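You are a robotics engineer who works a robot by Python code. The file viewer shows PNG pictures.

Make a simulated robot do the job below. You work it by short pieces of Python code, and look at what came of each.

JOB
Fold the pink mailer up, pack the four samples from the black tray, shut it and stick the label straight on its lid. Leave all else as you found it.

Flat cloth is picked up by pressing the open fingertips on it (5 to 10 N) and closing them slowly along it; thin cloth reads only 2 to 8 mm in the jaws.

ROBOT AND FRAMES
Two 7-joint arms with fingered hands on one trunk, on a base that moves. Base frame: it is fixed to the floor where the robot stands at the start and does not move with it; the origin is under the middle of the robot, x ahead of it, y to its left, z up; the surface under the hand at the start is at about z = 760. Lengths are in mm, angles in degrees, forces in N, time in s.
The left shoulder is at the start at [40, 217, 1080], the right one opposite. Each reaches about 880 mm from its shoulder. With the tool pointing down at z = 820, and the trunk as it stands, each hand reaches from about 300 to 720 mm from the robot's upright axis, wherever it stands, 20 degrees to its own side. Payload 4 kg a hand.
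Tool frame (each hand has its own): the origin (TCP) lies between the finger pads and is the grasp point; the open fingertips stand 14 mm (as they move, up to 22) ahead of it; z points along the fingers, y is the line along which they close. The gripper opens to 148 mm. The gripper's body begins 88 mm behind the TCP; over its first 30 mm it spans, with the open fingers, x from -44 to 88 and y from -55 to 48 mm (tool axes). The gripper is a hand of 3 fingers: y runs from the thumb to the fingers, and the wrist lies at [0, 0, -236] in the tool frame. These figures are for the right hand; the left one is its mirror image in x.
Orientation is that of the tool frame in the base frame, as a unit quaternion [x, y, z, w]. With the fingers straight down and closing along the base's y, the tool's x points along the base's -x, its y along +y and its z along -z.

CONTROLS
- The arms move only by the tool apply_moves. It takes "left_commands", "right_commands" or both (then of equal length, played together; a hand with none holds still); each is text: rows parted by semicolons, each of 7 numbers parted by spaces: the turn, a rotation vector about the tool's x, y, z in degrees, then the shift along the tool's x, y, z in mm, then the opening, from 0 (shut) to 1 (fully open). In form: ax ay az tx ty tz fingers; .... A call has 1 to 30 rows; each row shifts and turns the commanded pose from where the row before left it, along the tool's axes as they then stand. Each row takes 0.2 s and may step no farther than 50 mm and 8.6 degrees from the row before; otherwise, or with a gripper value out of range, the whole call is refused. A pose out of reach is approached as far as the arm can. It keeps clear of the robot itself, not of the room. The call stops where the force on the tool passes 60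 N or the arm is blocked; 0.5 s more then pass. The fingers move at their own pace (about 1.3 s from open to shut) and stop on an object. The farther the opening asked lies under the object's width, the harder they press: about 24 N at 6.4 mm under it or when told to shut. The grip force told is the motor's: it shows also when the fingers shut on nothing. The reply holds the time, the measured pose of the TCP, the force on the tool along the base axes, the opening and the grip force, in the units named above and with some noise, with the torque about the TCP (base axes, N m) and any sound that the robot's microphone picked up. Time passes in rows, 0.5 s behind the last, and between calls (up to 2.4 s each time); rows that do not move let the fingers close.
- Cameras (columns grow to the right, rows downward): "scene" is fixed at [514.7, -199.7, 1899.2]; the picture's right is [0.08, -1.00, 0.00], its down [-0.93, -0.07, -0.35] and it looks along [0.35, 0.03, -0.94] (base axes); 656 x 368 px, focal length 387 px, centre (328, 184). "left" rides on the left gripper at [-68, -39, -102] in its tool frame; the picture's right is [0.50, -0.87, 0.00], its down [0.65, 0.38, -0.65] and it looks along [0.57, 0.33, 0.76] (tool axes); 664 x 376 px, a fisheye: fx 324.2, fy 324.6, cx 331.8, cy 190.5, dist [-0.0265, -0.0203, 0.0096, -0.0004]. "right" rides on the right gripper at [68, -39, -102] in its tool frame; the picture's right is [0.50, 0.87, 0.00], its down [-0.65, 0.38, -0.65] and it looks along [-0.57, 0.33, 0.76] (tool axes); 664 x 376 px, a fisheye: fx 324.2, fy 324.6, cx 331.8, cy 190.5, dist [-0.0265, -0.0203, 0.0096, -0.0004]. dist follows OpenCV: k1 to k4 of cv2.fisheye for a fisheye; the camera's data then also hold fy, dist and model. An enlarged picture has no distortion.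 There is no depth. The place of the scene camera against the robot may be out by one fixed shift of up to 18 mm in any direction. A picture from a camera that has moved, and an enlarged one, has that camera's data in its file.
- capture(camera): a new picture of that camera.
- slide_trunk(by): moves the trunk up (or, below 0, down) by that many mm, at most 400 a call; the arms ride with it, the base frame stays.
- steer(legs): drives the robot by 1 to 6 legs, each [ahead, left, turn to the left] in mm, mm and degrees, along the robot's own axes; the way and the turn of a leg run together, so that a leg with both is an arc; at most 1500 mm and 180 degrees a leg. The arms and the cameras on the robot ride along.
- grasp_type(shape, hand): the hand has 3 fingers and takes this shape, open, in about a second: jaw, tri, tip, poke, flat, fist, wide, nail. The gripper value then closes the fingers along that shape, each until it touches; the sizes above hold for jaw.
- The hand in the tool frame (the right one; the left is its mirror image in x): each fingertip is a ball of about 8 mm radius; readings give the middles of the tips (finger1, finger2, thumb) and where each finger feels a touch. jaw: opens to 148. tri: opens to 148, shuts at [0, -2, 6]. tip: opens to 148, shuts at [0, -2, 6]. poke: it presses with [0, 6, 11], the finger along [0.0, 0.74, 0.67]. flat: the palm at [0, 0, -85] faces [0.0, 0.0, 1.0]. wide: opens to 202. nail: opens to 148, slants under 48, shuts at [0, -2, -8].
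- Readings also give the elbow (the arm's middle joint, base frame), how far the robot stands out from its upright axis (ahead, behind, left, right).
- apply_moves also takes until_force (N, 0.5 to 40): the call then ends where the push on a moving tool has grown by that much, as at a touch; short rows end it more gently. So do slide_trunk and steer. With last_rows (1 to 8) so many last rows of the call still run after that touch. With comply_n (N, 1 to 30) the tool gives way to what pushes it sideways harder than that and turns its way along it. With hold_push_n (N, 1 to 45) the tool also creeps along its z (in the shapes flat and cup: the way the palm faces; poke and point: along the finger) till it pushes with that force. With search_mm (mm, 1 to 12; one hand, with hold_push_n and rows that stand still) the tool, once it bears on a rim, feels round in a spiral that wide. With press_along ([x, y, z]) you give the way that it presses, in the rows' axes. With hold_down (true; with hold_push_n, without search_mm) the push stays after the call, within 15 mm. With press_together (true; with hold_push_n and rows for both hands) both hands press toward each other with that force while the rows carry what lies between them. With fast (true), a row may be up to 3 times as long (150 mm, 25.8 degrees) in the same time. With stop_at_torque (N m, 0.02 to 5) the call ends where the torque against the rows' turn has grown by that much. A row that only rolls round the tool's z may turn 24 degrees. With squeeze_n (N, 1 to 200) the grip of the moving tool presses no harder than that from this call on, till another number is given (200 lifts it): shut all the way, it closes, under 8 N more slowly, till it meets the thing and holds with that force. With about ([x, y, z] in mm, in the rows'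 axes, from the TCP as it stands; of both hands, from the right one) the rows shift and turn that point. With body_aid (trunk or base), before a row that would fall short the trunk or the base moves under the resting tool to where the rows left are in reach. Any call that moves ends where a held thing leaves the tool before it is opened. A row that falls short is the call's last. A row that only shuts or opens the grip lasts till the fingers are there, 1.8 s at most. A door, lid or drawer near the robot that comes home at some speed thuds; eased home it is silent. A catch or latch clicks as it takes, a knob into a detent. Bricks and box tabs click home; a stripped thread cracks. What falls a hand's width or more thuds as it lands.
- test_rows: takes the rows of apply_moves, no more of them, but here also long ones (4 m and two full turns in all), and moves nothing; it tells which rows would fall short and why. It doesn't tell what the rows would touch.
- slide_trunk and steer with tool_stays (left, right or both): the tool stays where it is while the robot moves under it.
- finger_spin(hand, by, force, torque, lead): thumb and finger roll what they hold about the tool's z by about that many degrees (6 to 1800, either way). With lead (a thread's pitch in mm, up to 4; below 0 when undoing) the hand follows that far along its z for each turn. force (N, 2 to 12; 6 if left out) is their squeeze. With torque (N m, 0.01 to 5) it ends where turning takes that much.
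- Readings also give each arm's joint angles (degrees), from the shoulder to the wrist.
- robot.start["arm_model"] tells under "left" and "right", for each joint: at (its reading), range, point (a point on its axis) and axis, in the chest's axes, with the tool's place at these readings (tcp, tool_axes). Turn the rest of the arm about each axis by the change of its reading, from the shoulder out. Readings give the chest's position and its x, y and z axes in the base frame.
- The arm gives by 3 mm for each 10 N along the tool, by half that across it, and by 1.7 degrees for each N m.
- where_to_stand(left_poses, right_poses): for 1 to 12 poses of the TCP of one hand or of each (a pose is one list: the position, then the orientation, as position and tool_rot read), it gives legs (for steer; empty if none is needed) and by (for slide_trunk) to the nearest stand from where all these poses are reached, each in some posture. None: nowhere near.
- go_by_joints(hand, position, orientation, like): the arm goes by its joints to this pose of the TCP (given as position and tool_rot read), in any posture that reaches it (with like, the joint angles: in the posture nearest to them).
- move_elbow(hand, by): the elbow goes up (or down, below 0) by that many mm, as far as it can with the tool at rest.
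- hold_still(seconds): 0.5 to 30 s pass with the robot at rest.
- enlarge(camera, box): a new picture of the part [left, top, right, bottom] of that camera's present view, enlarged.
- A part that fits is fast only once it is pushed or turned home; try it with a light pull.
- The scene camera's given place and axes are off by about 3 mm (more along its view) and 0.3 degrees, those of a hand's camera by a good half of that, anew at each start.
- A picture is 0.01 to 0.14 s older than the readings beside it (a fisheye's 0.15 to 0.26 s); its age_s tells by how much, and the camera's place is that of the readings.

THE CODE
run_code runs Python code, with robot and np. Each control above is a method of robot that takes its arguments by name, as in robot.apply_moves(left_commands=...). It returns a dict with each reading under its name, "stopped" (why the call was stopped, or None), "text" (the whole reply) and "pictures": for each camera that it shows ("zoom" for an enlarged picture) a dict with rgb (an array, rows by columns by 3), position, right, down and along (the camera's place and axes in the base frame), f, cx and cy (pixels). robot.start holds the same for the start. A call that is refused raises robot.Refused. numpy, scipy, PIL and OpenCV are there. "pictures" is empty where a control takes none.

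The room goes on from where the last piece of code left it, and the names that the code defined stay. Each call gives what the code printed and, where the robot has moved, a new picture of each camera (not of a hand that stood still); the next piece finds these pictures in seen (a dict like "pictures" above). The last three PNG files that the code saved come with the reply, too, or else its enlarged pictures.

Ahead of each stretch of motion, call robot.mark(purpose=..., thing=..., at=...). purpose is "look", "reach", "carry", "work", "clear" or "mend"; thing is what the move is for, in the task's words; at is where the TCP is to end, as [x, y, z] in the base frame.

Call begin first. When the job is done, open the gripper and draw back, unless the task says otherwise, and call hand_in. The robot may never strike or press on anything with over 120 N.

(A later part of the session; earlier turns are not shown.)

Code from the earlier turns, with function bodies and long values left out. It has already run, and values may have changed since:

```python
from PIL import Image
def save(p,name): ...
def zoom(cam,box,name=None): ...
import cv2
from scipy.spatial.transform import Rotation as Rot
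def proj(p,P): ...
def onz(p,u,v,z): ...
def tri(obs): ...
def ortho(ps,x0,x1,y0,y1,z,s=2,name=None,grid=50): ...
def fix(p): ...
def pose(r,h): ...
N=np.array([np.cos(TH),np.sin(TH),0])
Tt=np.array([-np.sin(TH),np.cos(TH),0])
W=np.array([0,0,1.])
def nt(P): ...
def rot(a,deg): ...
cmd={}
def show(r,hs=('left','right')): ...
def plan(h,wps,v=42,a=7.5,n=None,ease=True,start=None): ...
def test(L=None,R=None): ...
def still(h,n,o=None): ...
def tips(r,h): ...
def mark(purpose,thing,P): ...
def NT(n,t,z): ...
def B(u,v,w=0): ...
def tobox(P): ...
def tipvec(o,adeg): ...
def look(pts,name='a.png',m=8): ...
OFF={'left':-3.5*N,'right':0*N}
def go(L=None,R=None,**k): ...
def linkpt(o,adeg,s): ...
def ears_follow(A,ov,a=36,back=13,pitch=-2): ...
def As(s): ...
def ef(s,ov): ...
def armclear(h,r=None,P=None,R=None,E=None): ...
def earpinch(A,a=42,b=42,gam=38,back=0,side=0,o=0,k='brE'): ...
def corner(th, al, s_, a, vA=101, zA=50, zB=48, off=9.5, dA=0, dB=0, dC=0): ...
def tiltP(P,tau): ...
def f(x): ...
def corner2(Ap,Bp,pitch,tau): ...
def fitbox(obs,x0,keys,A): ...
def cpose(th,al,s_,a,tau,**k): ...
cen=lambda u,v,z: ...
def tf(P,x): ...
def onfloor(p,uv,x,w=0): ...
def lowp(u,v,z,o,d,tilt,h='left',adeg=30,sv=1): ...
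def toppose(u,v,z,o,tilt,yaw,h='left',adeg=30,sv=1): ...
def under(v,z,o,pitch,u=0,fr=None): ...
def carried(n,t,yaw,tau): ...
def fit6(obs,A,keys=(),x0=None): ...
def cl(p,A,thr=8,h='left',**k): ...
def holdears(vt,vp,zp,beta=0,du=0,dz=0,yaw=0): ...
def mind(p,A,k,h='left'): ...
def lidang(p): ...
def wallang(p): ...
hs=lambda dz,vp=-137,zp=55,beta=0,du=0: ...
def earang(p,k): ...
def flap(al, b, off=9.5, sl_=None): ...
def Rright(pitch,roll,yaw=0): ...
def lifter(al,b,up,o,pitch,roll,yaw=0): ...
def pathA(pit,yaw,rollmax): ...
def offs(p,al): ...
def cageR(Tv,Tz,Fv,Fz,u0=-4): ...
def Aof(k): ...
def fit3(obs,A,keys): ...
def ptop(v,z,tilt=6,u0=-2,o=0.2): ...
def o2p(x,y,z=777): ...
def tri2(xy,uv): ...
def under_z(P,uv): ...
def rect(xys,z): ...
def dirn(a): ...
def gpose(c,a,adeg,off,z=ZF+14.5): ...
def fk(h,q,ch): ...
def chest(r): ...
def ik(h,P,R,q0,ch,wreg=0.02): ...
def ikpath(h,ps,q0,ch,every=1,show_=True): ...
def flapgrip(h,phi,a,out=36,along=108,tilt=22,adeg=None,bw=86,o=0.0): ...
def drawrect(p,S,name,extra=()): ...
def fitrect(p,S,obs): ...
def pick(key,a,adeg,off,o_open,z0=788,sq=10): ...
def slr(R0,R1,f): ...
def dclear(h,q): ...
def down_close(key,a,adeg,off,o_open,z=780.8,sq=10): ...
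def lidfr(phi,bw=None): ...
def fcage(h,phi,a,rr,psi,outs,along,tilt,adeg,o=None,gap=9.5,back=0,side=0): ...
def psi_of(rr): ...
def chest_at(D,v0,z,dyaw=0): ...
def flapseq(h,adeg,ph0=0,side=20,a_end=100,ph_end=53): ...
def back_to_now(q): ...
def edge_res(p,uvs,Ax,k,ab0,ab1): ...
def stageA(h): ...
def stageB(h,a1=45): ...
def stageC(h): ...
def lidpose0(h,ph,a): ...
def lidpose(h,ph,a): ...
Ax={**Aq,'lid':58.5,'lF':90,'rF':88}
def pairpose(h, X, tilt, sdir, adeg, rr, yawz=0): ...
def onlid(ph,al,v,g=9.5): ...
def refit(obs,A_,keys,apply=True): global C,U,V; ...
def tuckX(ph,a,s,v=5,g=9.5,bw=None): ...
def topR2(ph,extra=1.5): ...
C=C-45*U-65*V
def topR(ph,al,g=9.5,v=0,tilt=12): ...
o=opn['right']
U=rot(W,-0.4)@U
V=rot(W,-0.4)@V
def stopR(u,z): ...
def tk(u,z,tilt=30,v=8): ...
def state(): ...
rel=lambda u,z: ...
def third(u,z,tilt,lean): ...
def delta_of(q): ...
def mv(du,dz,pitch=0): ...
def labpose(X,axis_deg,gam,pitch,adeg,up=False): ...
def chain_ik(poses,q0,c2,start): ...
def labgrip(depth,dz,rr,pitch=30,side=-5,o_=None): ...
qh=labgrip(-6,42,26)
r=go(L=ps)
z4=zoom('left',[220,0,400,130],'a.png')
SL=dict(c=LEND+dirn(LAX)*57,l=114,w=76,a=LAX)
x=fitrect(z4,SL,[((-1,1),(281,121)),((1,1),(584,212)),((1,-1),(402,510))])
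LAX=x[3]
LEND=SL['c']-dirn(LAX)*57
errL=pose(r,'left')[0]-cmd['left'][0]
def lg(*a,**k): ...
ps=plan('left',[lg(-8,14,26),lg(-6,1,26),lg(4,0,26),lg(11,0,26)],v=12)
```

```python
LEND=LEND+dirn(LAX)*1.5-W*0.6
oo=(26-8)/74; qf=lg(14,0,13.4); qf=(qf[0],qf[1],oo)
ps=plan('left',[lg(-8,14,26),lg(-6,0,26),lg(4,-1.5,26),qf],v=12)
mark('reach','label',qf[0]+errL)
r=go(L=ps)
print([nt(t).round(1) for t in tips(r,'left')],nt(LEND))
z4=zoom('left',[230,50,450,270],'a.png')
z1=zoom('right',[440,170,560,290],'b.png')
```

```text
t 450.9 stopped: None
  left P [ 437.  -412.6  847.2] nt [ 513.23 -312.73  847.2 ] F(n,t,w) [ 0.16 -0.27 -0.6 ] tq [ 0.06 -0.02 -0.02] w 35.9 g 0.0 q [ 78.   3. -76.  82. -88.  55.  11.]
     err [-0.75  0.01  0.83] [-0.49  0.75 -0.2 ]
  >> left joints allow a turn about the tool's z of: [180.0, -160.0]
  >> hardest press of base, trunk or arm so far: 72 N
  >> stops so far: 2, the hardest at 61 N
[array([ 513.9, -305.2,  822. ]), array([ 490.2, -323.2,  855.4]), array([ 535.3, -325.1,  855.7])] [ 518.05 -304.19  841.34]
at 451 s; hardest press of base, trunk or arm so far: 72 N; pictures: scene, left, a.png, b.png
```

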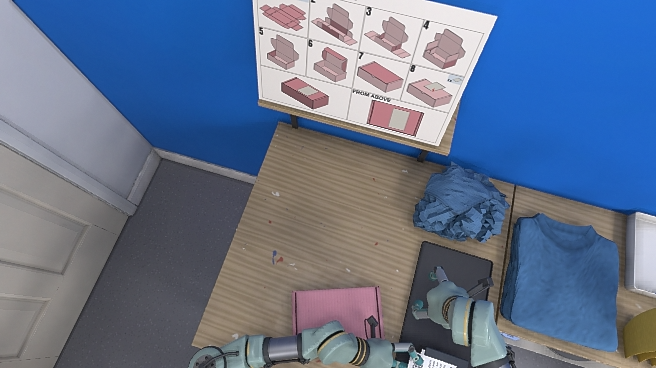

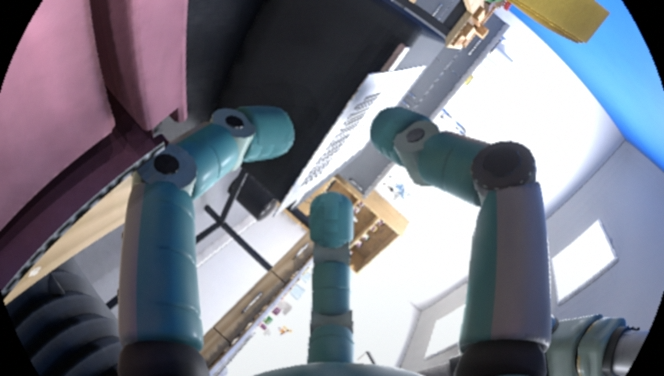

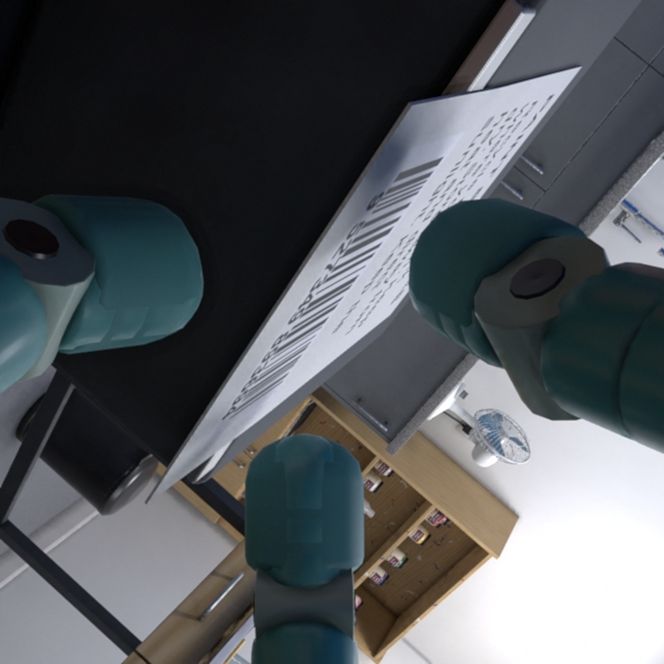

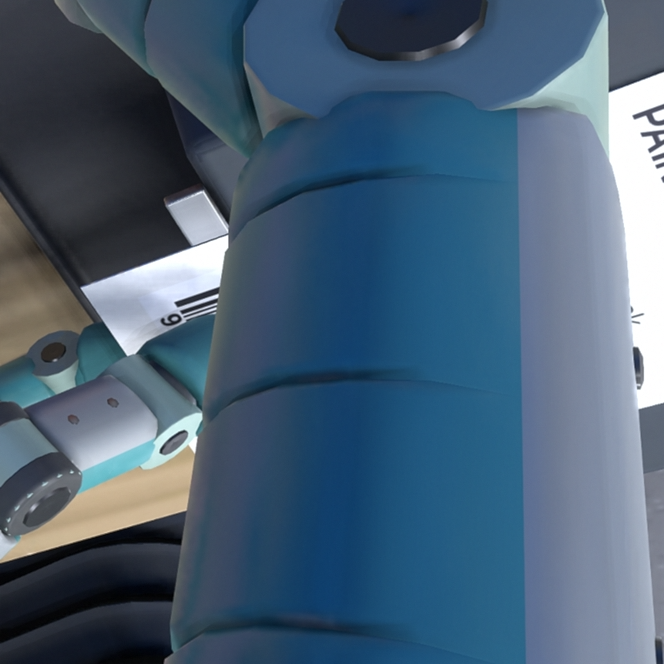

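```python
x=fitrect(z4,SL,[((-1,1),(411,102)),((1,1),(582,66)),((-1,-1),(149,503))])
LE=NT(*x[:3])-dirn(x[3])*57; print(nt(LE).round(1))
```

```text
[ 517.2 -363.   839.6  -91.5] was [ 516.5 -359.7  841.9] -91.6 [ 2.5  1.8 -2.4 -2.6 -1.8 -0.7]
[ 518.7 -306.1  839.6]
at 451 s; hardest press of base, trunk or arm so far: 72 N; pictures: none, as the robot has not moved
```

```python
P0,R0=cmd['left']; P1=P0+dirn(LAX)*4-W*1.8
mark('reach','label',P1)
r=go(L=[(P1,R0,oo),(P1,R0,0.)],squeeze_n=8,quiet=True)
for i in range(3):
    if r['left_grip_force']>5: break
    r=go(L=still('left',3,0.),squeeze_n=8,quiet=True)
show(r,['left']); print([nt(t).round(1) for t in tips(r,'left')],r['left_fingertips'])
z4=zoom('left',[230,30,470,270],'a.png')
```

```text
t 452.9 stopped: None
  left P [ 436.3 -418.1  848.4] nt [ 513.69 -318.25  848.4 ] F(n,t,w) [1.94 0.   6.3 ] tq [-0.11 -0.06 -0.02] w 0.1 g 7.7 q [ 78.   2. -76.  82. -88.  54.  11.]
     err [-0.51 -1.6   3.83] [-0.91  0.57  0.07]
  >> left_touch: [[-5.1, 3.1, 3.4], -, -]
  >> left joints allow a turn about the tool's z of: [180.0, -160.0]
  >> hardest press of base, trunk or arm so far: 72 N
  >> stops so far: 2, the hardest at 61 N
[array([ 513.9, -316.8,  835. ]), array([ 507.4, -324.3,  850. ]), array([ 519.1, -325.9,  847.9])] [[-10.9, 6.0, 5.2], [6.9, 3.1, 4.7], [0.0, -6.5, 6.8]]
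at 453 s; hardest press of base, trunk or arm so far: 72 N; pictures: scene, left, a.png
```

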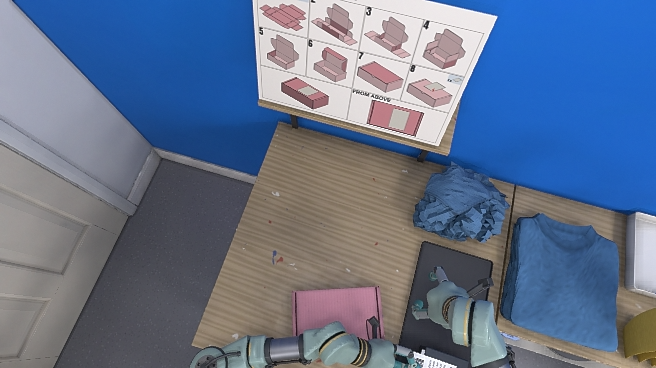

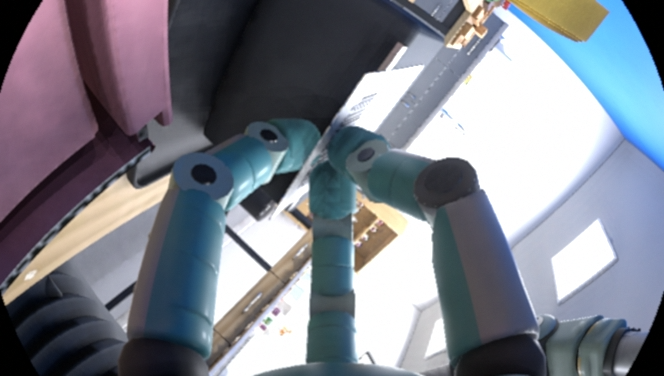

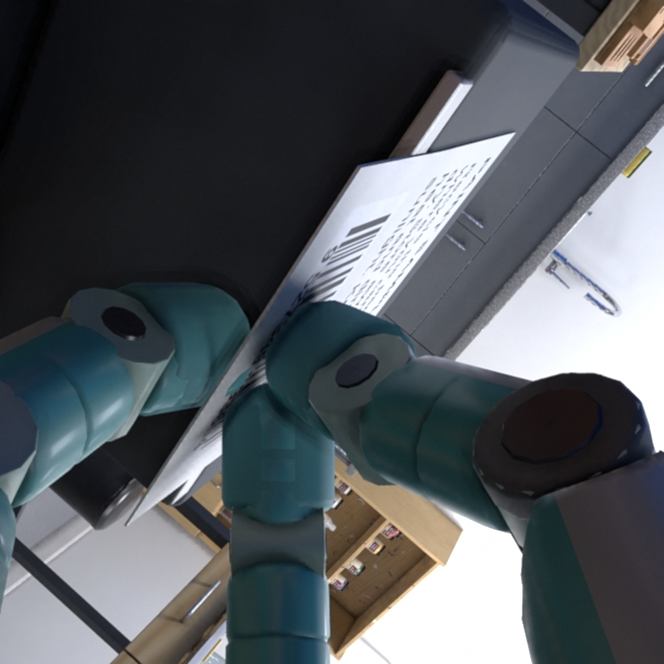

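```python
P0,R0=cmd['left']
mark('carry','label',P0+W*55)
r=go(L=[(P0+W*z,R0,0.) for z in (4,8,13,19,26)])
print([nt(t).round(1) for t in tips(r,'left')],r['left_fingertips'])
z4=zoom('left',[200,0,500,300],'a.png')
z1=zoom('right',[440,150,640,350],'b.png')
```

```text
t 454.4 stopped: None
  left P [ 435.2 -417.8  873.1] nt [ 512.56 -318.19  873.1 ] F(n,t,w) [-0.29 -0.57  0.  ] tq [-0.    0.01 -0.04] w 0.1 g 5.8 q [ 81.   2. -76.  82. -87.  56.  13.]
     err [-1.61 -1.3   2.53] [-0.56  0.7   0.01]
  >> left_touch: [[-3.7, 2.1, 5.0], -, -]
  >> left joints allow a turn about the tool's z of: [180.0, -160.0]
  >> hardest press of base, trunk or arm so far: 72 N
  >> stops so far: 2, the hardest at 61 N
[array([ 511.7, -317.7,  862.3]), array([ 505.9, -323.6,  873.9]), array([ 517.3, -325.2,  872.4])] [[-7.9, 5.5, 4.9], [6.2, 3.9, 4.5], [-0.1, -5.7, 6.3]]
at 454 s; hardest press of base, trunk or arm so far: 72 N; pictures: scene, left, a.png, b.png
```

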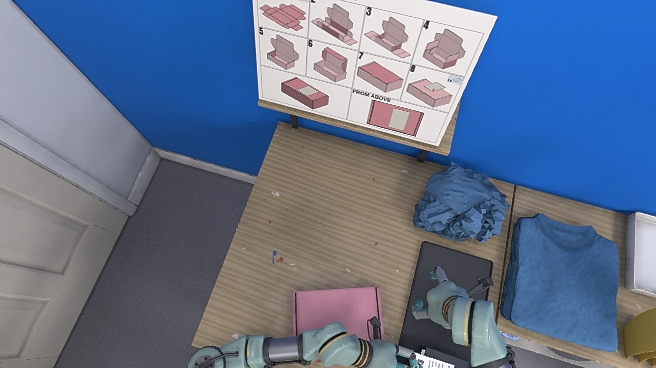

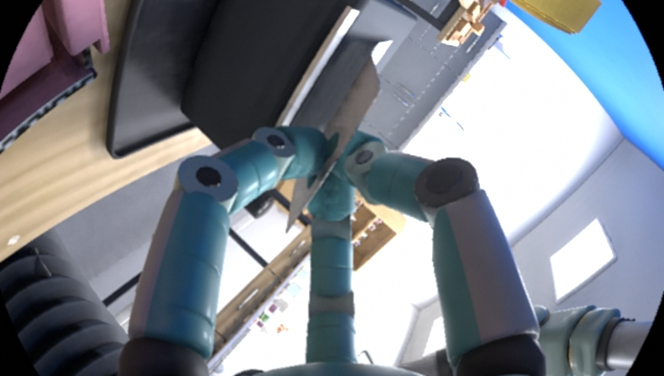

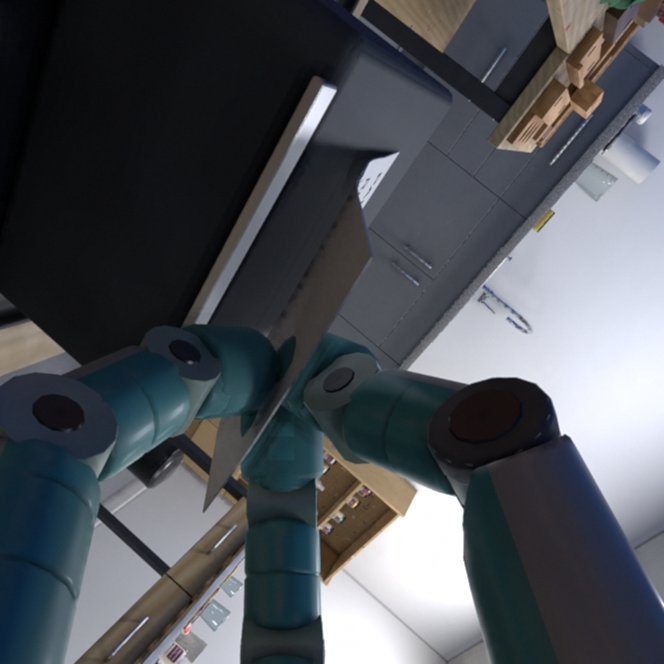

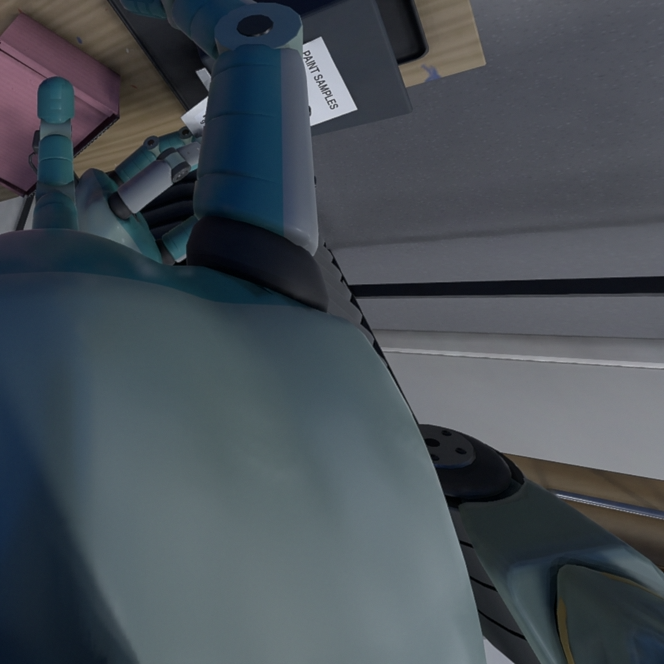

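```python
print(nt(onz(z4,398,153,840)).round(1),[nt(onz(z1,*uv,840.5)).round(1) for uv in [(322,37),(357,109)]])
X,e=tri([(z4,371,257),(z1,181,117)]); print('barcode back',nt(X).round(1),e)
ps_=fix(zoom('scene',[395,335,475,368])); save(ps_,'b.png')
z5=zoom('left',[340,25,410,110],'a.png')
```

```text
[ 553.6 -414.7  840. ] [array([ 553.9, -417.3,  840.5]), array([ 477.1, -417.5,  840.5])]
barcode back [ 554.  -308.9  870.9] [0.18195274072269557, 0.18195274072274978]
at 454 s; hardest press of base, trunk or arm so far: 72 N; pictures: b.png, a.png
```

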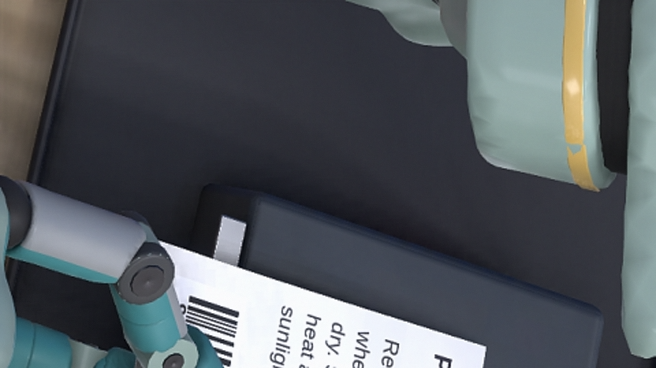

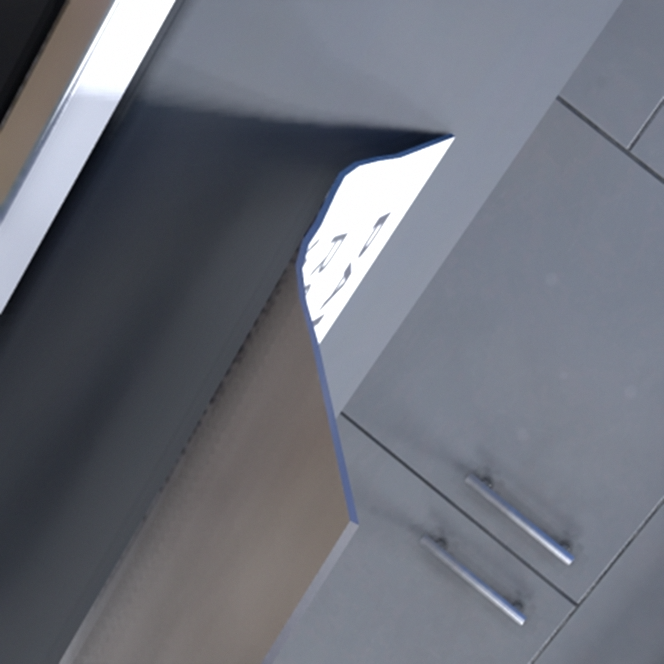

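```python
P0,R0=cmd['left']; YB=np.degrees(np.arctan2(U@Tt,U@N)); Rz=rot(W,YB+91.5); Rp=Rz@R0
Ph=B(-45,-6,190)+OFF['left']
w=[(P0+W*55+Tt*6,R0,0.),(NT(520,-235,955),slr(R0,Rp,.45),0.),(Ph,Rp,0.)]
ps=plan('left',w,v=28,a=7)
oth=('right',)+pose(r,'right')+(o,)
print([cl(q,Ax,25,'left',other=oth) for q in ps if cl(q,Ax,25,'left',other=oth)])
test(L=ps+[(B(-45,-6,95)+OFF['left'],Rp,0.)])
```

```text
[]
test 20 every row is in reach
left fingertips at the last pose, as now bent (base frame): [[497.0, -237.0, 844.0], [504.0, -242.0, 855.0], [503.0, -231.0, 855.0]]
at 454 s; hardest press of base, trunk or arm so far: 72 N; pictures: scene
```

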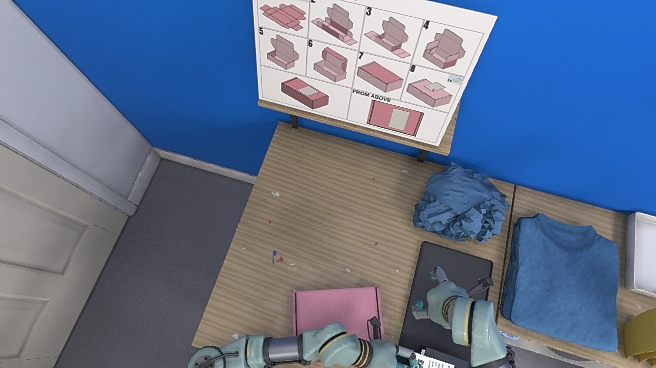

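```python
mark('carry','label',Ph)
r=go(L=ps)
print([tobox(t).round(1) for t in tips(r,'left')],r['left_fingertips'])
pS=look([B(-90,-130,0),B(90,130,0),B(-90,130,200),B(90,-130,200)],'a.png')
zr=zoom('right',[160,160,440,376],'b.png')
zl=zoom('left',[180,0,500,300],'c.png')
```

```text
t 458.7 stopped: None
  left P [ 498.2 -236.6  948.1] nt [ 536.51 -127.85  948.1 ] F(n,t,w) [ 0.45  0.3  -1.2 ] tq [-0.01 -0.03  0.02] w 0.1 g 6.0 q [ 124.   -7. -104.  109. -154.  118.  145.]
     err [-0.22 -0.08 -2.9 ] [-0.57  0.29 -0.11]
  >> left_touch: [[-3.4, 1.6, 4.8], -, -]
  >> left joints allow a turn about the tool's z of: [140.0, -30.0]
  >> hardest press of base, trunk or arm so far: 72 N
  >> stops so far: 2, the hardest at 61 N
[array([-48.2,  -6.1, 176.4]), array([-42. , -11.7, 187.8]), array([-40.9,   0.1, 186.5])] [[-7.9, 5.5, 4.9], [6.2, 3.9, 4.5], [-0.2, -6.1, 6.0]]
at 459 s; hardest press of base, trunk or arm so far: 72 N; pictures: scene, left, a.png, b.png, c.png
```

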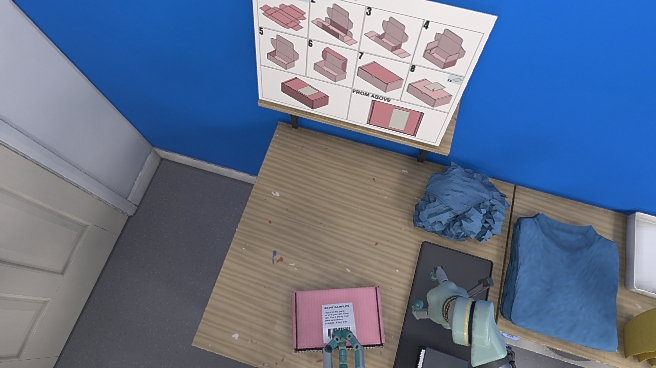

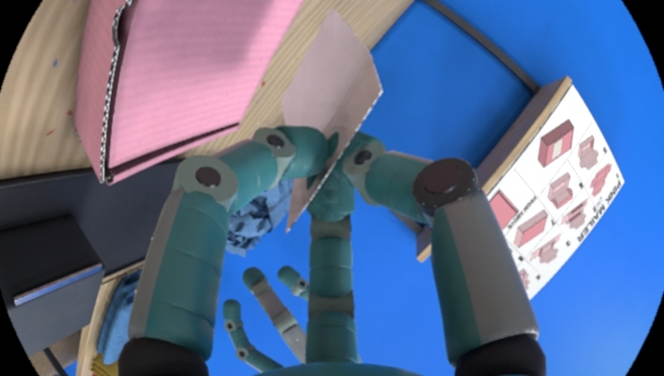

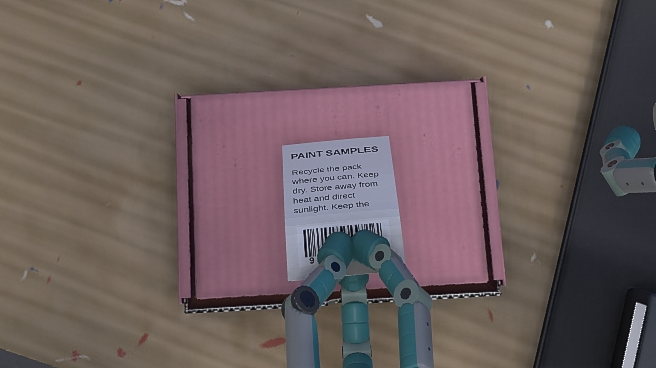

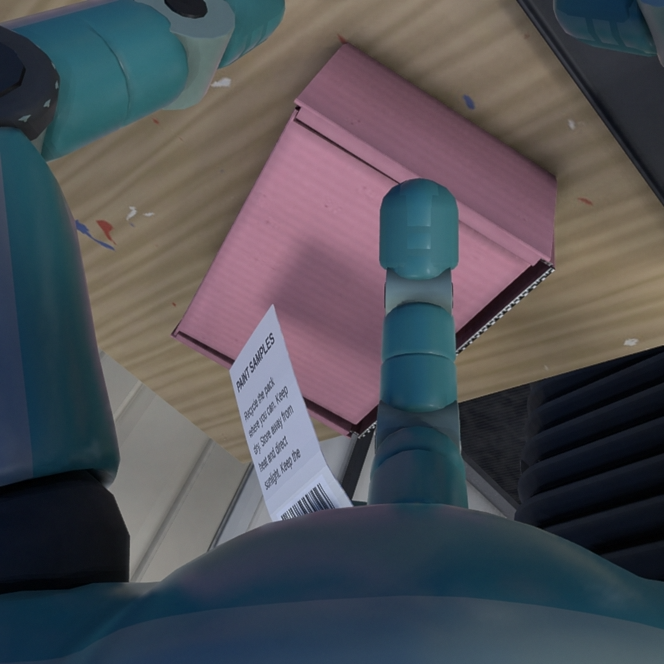

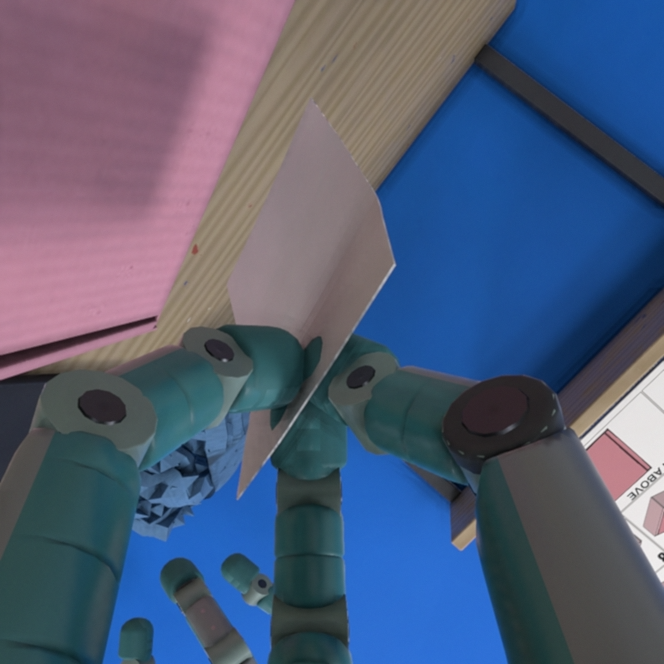

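```python
pts={}
for nm,ob in (('TL s+r',[(pS,283,146),(zr,230,372)]),('TR s+r',[(pS,389,136),(zr,274,304)]),('TL s+l',[(pS,283,146),(zl,315,102)]),('TR s+l',[(pS,389,136),(zl,229,289)]),('TL r+l',[(zr,230,372),(zl,315,102)]),('TR r+l',[(zr,274,304),(zl,229,289)]),('BL s+l',[(pS,288,282),(zl,395,265)])):
    X,e=tri(ob); pts[nm]=X; print(nm,tobox(X).round(1),np.round(e,1))
print('lid',[tobox(onz(pS,*uv,z_)).round(1) for uv,z_ in [((192,97),834),((470,82),834),((197,299),829),((486,283),829)]])
print('walls',[tobox(onz(pS,*uv,834)).round(1) for uv in [(175,96),(485,77),(181,303),(505,284)]])
ortho([fix(zoom('scene',[285,280,395,355]))],440,700,-350,-90,900,3,'a.png',grid=0);
z6=fix(zoom('scene',[316,298,364,346])); save(z6,'b.png')
```

```text
TL s+r [ 28.9  35.4 116.5] [0. 0.]
TR s+r [ 30.9 -40.6 117.6] [0.4 0.4]
TL s+l [ 28.8  35.8 118.2] [0.4 0.4]
TR s+l [ 31.1 -40.4 120.6] [0.1 0.1]
TL r+l [ 29.2  35.7 117.2] [0.8 0.8]
TR r+l [ 31.2 -41.5 119.4] [1.2 1.2]
BL s+l [-58.6  36.  188.7] [0.3 0.3]
lid [array([ 70.5, 102.3,  73. ]), array([  69.5, -107.5,   73. ]), array([-69.9, 103.1,  68. ]), array([ -71.1, -105.6,   68. ])]
walls [array([ 71.9, 115.1,  73. ]), array([  72.5, -119.2,   73. ]), array([-71.7, 114.3,  73. ]), array([ -72.4, -118.6,   73. ])]
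at 459 s; hardest press of base, trunk or arm so far: 72 N; pictures: a.png, b.png
```

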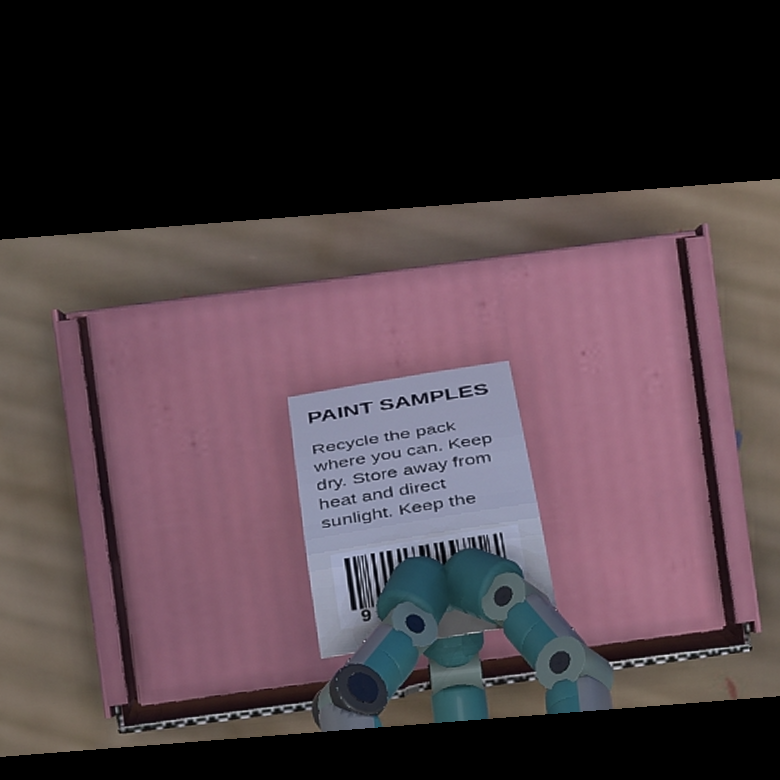

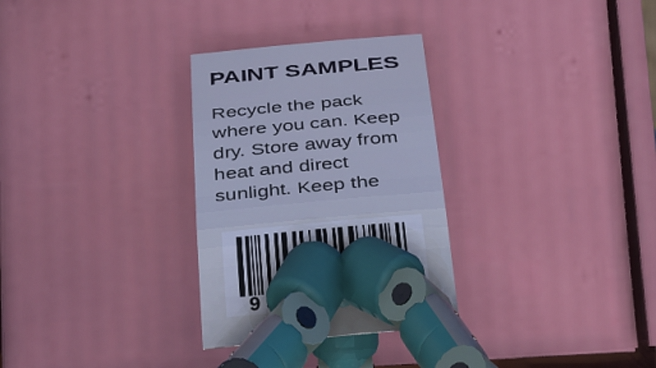

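```python
P0,R0=cmd['left']; tb=tips(r,'left'); pin0=(tb[0]+(tb[1]+tb[2])/2)/2; print(tobox(pin0))
far0=(pts['TL s+r']+pts['TL s+l']+pts['TR s+r']+pts['TR s+l'])/4; print(tobox(far0))
Rq=rot(W,-1.4)@rot(U,1.3)
far1=pin0+Rq@(far0-pin0)
tgt=B(56.8,-1.9,0); tgt[2]=834+8
d=tgt-far1; print(tobox(C+d)-tobox(C))
Pn=pin0+Rq@(P0-pin0)+d; Rn=Rq@R0
ps=plan('left',[(Pn,Rn,0.)],v=14); test(L=ps)
mark('carry','label',Pn)
r=go(L=ps)
tb=tips(r,'left'); print(tobox((tb[0]+(tb[1]+tb[2])/2)/2))
pS=look([B(-80,-125,70),B(80,125,70),B(-80,125,70),B(80,-125,70)],'a.png')
zr=zoom('right',[200,170,380,350],'b.png')
zl=zoom('left',[180,0,500,300],'c.png')
```

```text
[-44.84  -5.95 181.76]
[ 29.91  -2.47 118.22]
[ 26.79   0.95 -37.32]
test 5 every row is in reach
left fingertips at the last pose, as now bent (base frame): [[524.0, -232.0, 902.0], [531.0, -237.0, 912.0], [530.0, -227.0, 912.0]]
t 460.1 stopped: None
  left P [ 523.6 -231.9  914.9] nt [ 560.37 -117.97  914.9 ] F(n,t,w) [0.7  0.56 0.8 ] tq [-0.01 -0.01  0.  ] w 0.1 g 5.4 q [ 119.   -6. -108.  107. -157.  114.  145.]
     err [-1.27  0.19  1.2 ] [-0.49  0.34  0.36]
  >> left_touch: [[-3.4, 3.0, 4.7], -, -]
  >> left joints allow a turn about the tool's z of: [120.0, -30.0]
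  >> hardest press of base, trunk or arm so far: 72 N
  >> stops so far: 2, the hardest at 61 N
[-19.05  -4.62 148.54]
at 460 s; hardest press of base, trunk or arm so far: 72 N; pictures: scene, left, a.png, b.png, c.png
```

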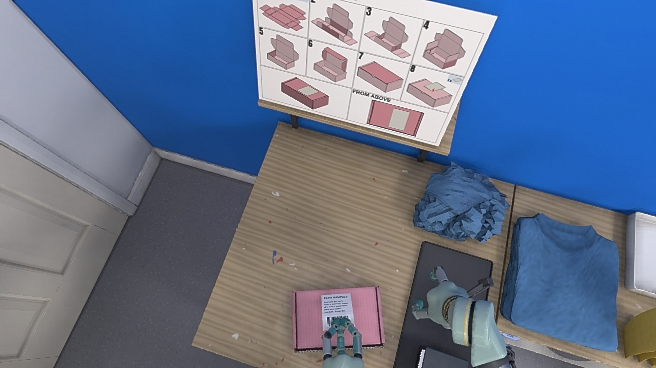

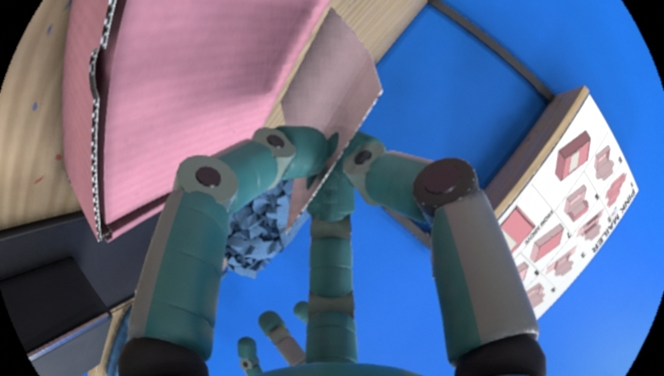

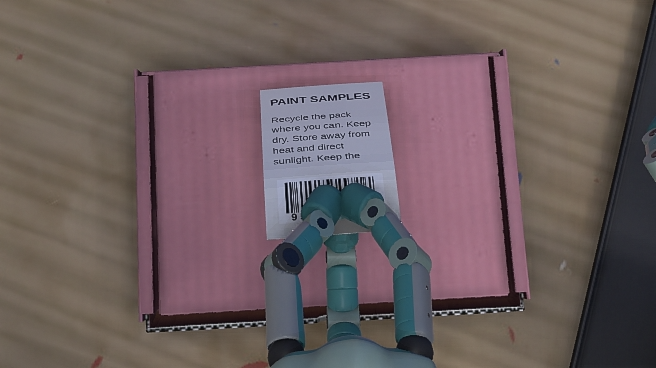

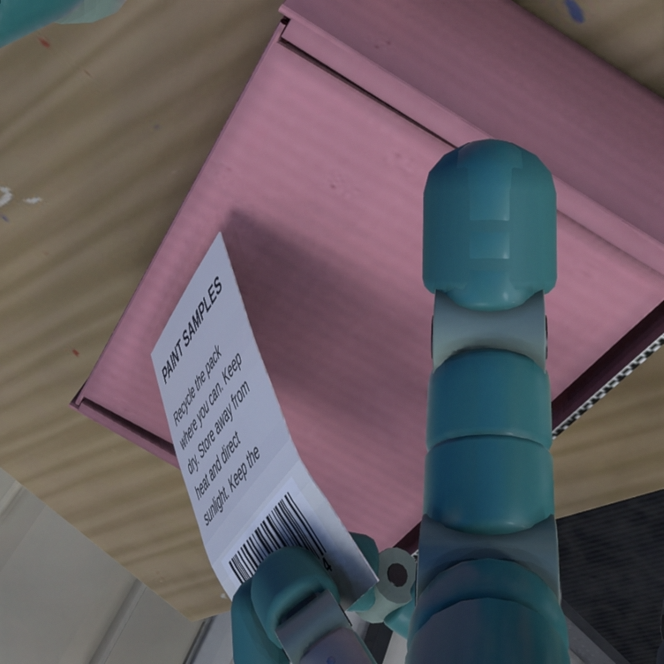

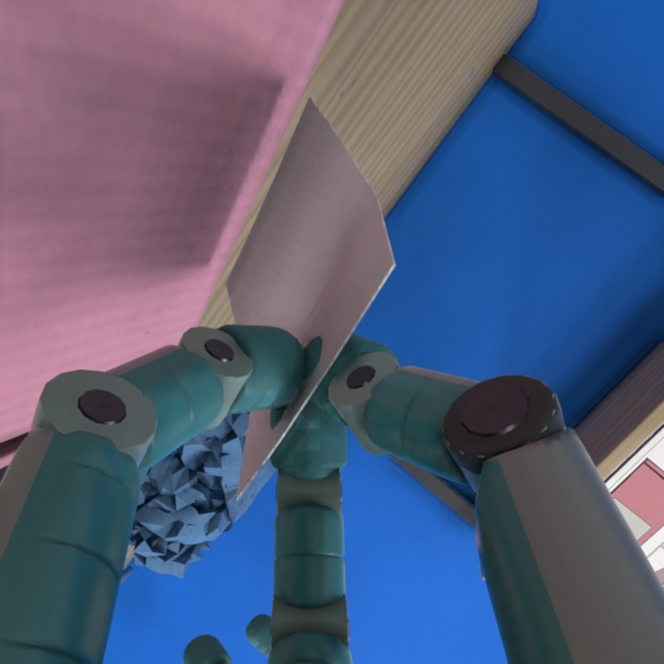

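```python
import inspect
pS=look([B(-90,-110,70),B(-90,110,70),B(90,110,70),B(90,-110,70),B(-60,0,150)],'a.png')
zr0=robot.capture(camera='right')['pictures']['right']; zl0=robot.capture(camera='left')['pictures']['left']
save(zr0,'b.png'); save(zl0,'c.png')
print(pS['rgb'].shape)
```

```text
(368, 656, 3)
at 460 s; hardest press of base, trunk or arm so far: 72 N; pictures: a.png, b.png, c.png
```

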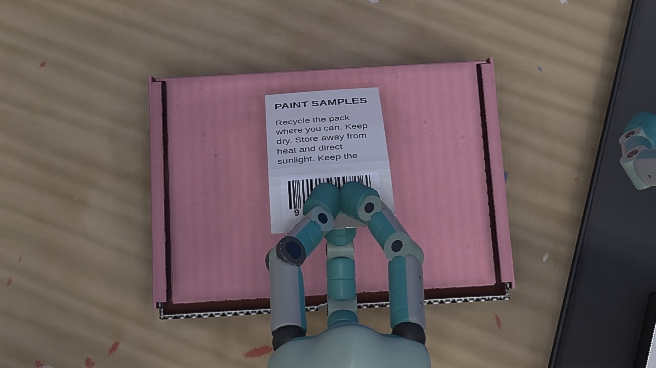

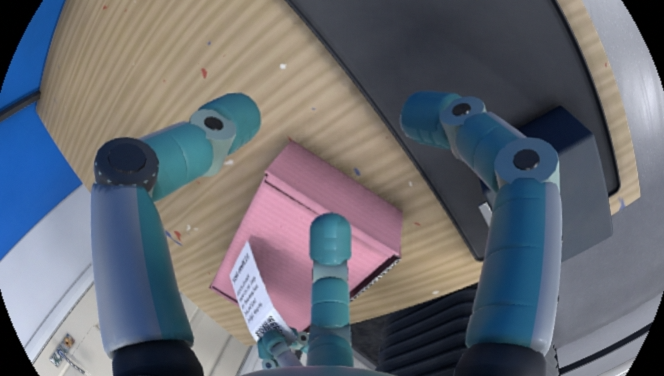

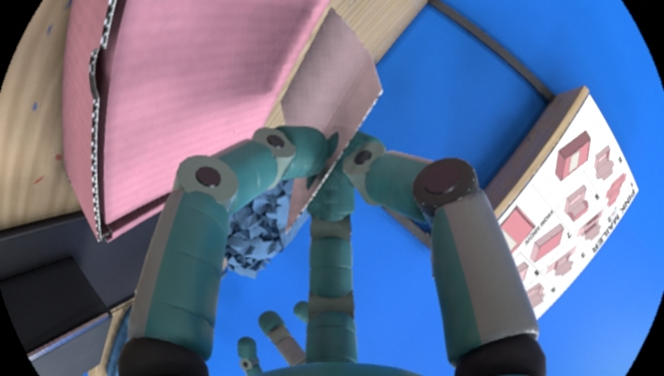

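```python
for nm,s,r_,l_ in (('L',(265,95),(151,354),(310,98)),('R',(377,87),(220,232),(226,286))):
    for obs,lab in (([(pS,*s),(zr,*r_)],'s+r'),([(pS,*s),(zr,*r_),(zl,*l_)],'all'),([(pS,*s),(zl,*l_)],'s+l')):
        X,e=tri(obs); print(nm,lab,tobox(X).round(1),np.round(e,1))
pz=look([B(30,-50,80),B(30,50,80),B(80,50,72),B(80,-50,72)],'a.png')
save(zr,'b.png'); save(zl,'c.png')
```

```text
L s+r [55.5 36.7 83.6] [0.4 0.4]
L all [55.5 37.6 82.1] [1.  0.8 0.8]
L s+l [56.3 37.3 80.9] [0.6 0.6]
R s+r [ 56.4 -38.7  83.5] [0.5 0.5]
R all [ 56.3 -38.6  82.8] [0.6 0.6 0.5]
R s+l [ 56.9 -38.9  82. ] [0.2 0.2]
at 460 s; hardest press of base, trunk or arm so far: 72 N; pictures: a.png, b.png, c.png
```

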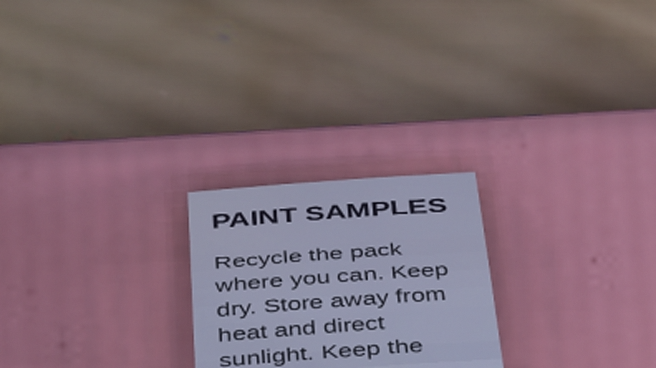

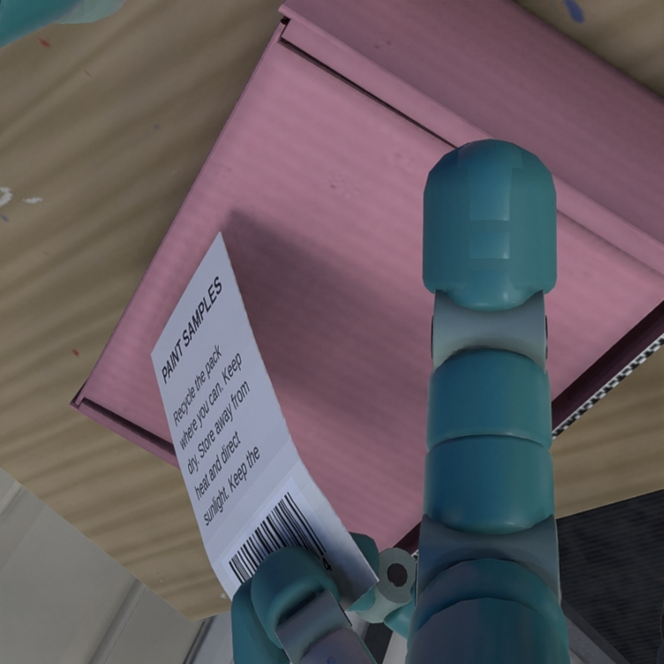

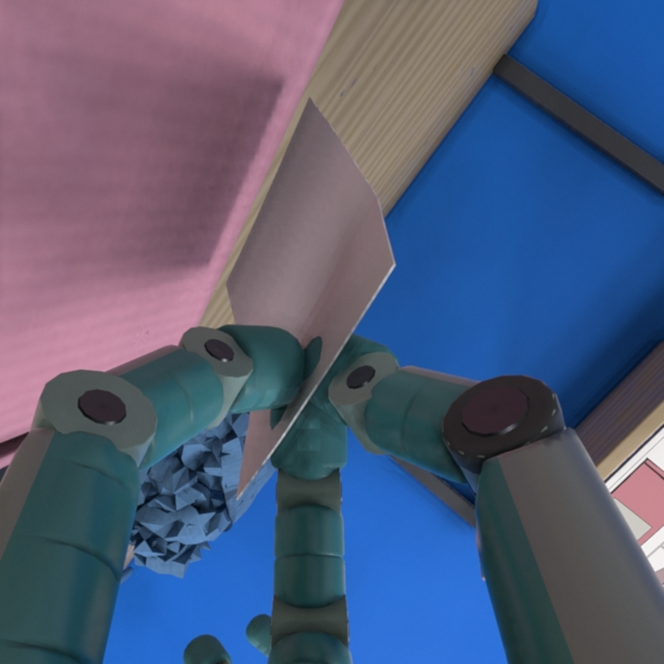

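```python
P0,R0=cmd['left']; pin0=B(-19.0,-4.6,148.5)
Rz=Rot.from_rotvec(np.radians(-0.6)*W).as_matrix(); R1=Rz@R0
loc=R0.T@(pin0-P0); print('pinch in tool',loc.round(1))
def lp(u,v,w,R=R1): return B(u,v,w)-R@loc
wps=[(lp(-18.0,-5.0,139),R1,0),(lp(-25.7,-5.0,127.5),R1,0),(lp(-31.3,-5.0,116.5),R1,0),(lp(-34.8,-5.0,105.5),R1,0),(lp(-36.5,-5.0,97),R1,0)]
L=plan('left',wps,v=7)
test(L,None)
mark('carry','label',wps[-1][0])
r=go(L=L,until_force=4)
pS=look([B(-90,-110,70),B(-90,110,70),B(90,110,70),B(90,-110,70)],'a.png')
zr=zoom('right',[170,190,330,350],'b.png'); zl=zoom('left',[170,0,430,260],'c.png')
```

```text
pinch in tool [-2.3  1.7  3.4]
test 9 every row is in reach
left fingertips at the last pose, as now bent (base frame): [[506.0, -235.0, 850.0], [513.0, -241.0, 861.0], [512.0, -230.0, 860.0]]
t 462.9 stopped: None
  left P [ 505.5 -233.8  862.1] nt [ 543.06 -123.59  862.1 ] F(n,t,w) [ 0.56 -0.7  -1.  ] tq [-0.    0.01 -0.01] w 0.1 g 5.6 q [ 115.   -9. -112.  111. -162.  116.  152.]
     err [-2.09  1.03 -0.1 ] [-0.27  0.52 -0.1 ]
  >> left_touch: [[-2.6, 2.1, 5.0], -, -]
  >> left joints allow a turn about the tool's z of: [90.0, -20.0]
  >> hardest press of base, trunk or arm so far: 72 N
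  >> stops so far: 2, the hardest at 61 N
at 463 s; hardest press of base, trunk or arm so far: 72 N; pictures: scene, left, a.png, b.png, c.png
```

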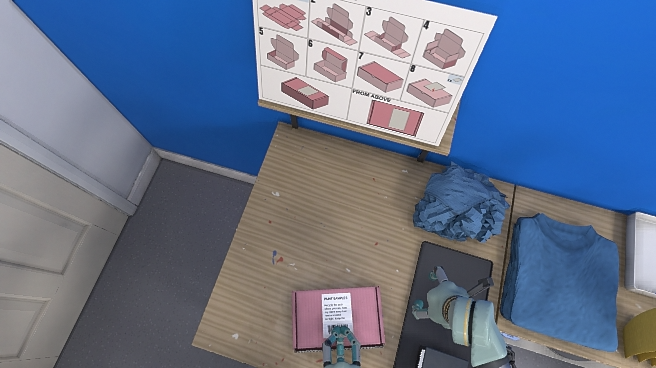

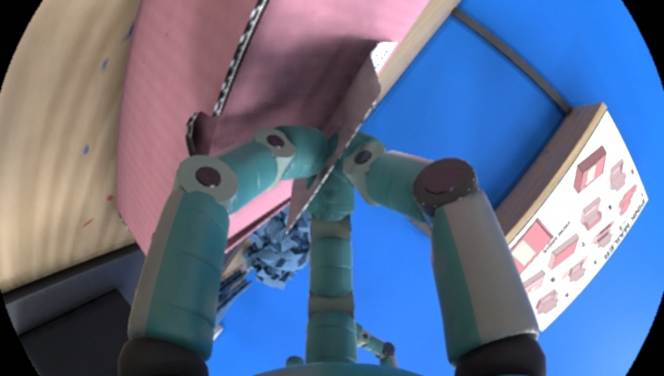

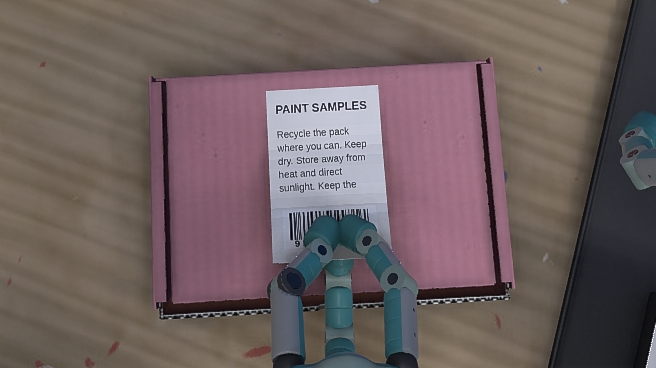

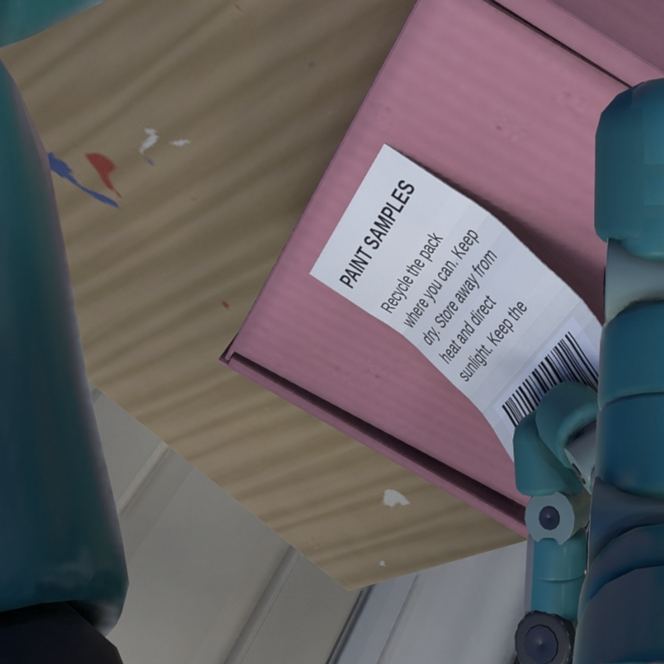

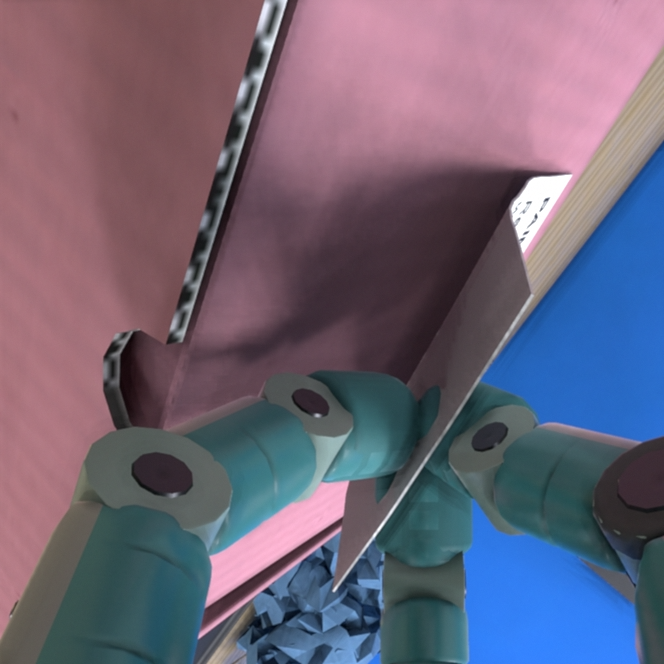

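```python
pz=look([B(30,-45,73),B(30,45,73),B(78,45,73),B(78,-45,73)],'a.png')
def rectify(p,name,w=72.5,ur=(-95,85),vr=(-125,125),s=4):
    us=np.arange(ur[1],ur[0],-1/s); vs=np.arange(vr[1],vr[0],-1/s)
    uu,vv=np.meshgrid(us,vs,indexing='ij'); ww=w(uu) if callable(w) else w+0*uu
    P=B(0,0,0)+uu[...,None]*U+vv[...,None]*V+ww[...,None]*W
    q=proj(p,P.reshape(-1,3)).reshape(*uu.shape,2).astype('float32')
    im=cv2.remap(np.asarray(p['rgb']).astype('uint8'),q[...,0],q[...,1],cv2.INTER_CUBIC)
    Image.fromarray(im).save(name); return im,us,vs
lidw=lambda u: 73-(70-u)*4.3/140
im,us,vs=rectify(pS,'b.png',lidw)
for nm,s,r_ in (('L',(266,91),(309,273)),('R',(379,85),(385,143))):
    X,e=tri([(pS,*s),(zr,*r_)]); print(nm,tobox(X).round(1),np.round(e,1),tobox(onz(pS,*s,761+72.7)).round(1))
g=im.astype(float); wh=g[...,1]/np.maximum(g[...,0],1)
m=wh>0.85
# label edges
for u in (52,45,38,30,20,10,0,-10):
    i=int((85-u)*4); row=m[i]; j0=int((125+2)*4)
    js=np.where(row[j0-200:j0+200])[0]+j0-200
    print(u,'v',vs[js.min()].round(2),vs[js.max()].round(2),'mid',((vs[js.min()]+vs[js.max()])/2).round(2))
for v in (32,20,0,-20,-35):
    j=int((125-v)*4); col=m[int((85-66)*4):,j]; print(v,'far u',us[int((85-66)*4)+np.argmax(col)].round(2))
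```

```text
L [60.  36.1 72.4] [0.5 0.5] [59.4 36.1 72.7]
R [ 59.6 -40.8  73. ] [0.6 0.6] [ 59.  -40.8  72.7]
52 v 36.5 -40.0 mid -1.75
45 v 36.5 -40.0 mid -1.75
38 v 36.75 -40.0 mid -1.62
30 v 36.5 -39.75 mid -1.62
20 v 36.75 -40.0 mid -1.62
10 v 37.0 -40.0 mid -1.5
0 v 37.0 -40.0 mid -1.5
-10 v 37.0 -40.25 mid -1.62
32 far u 59.75
20 far u 59.5
0 far u 59.5
-20 far u 59.5
-35 far u 59.5
at 463 s; hardest press of base, trunk or arm so far: 72 N; pictures: a.png, b.png
```

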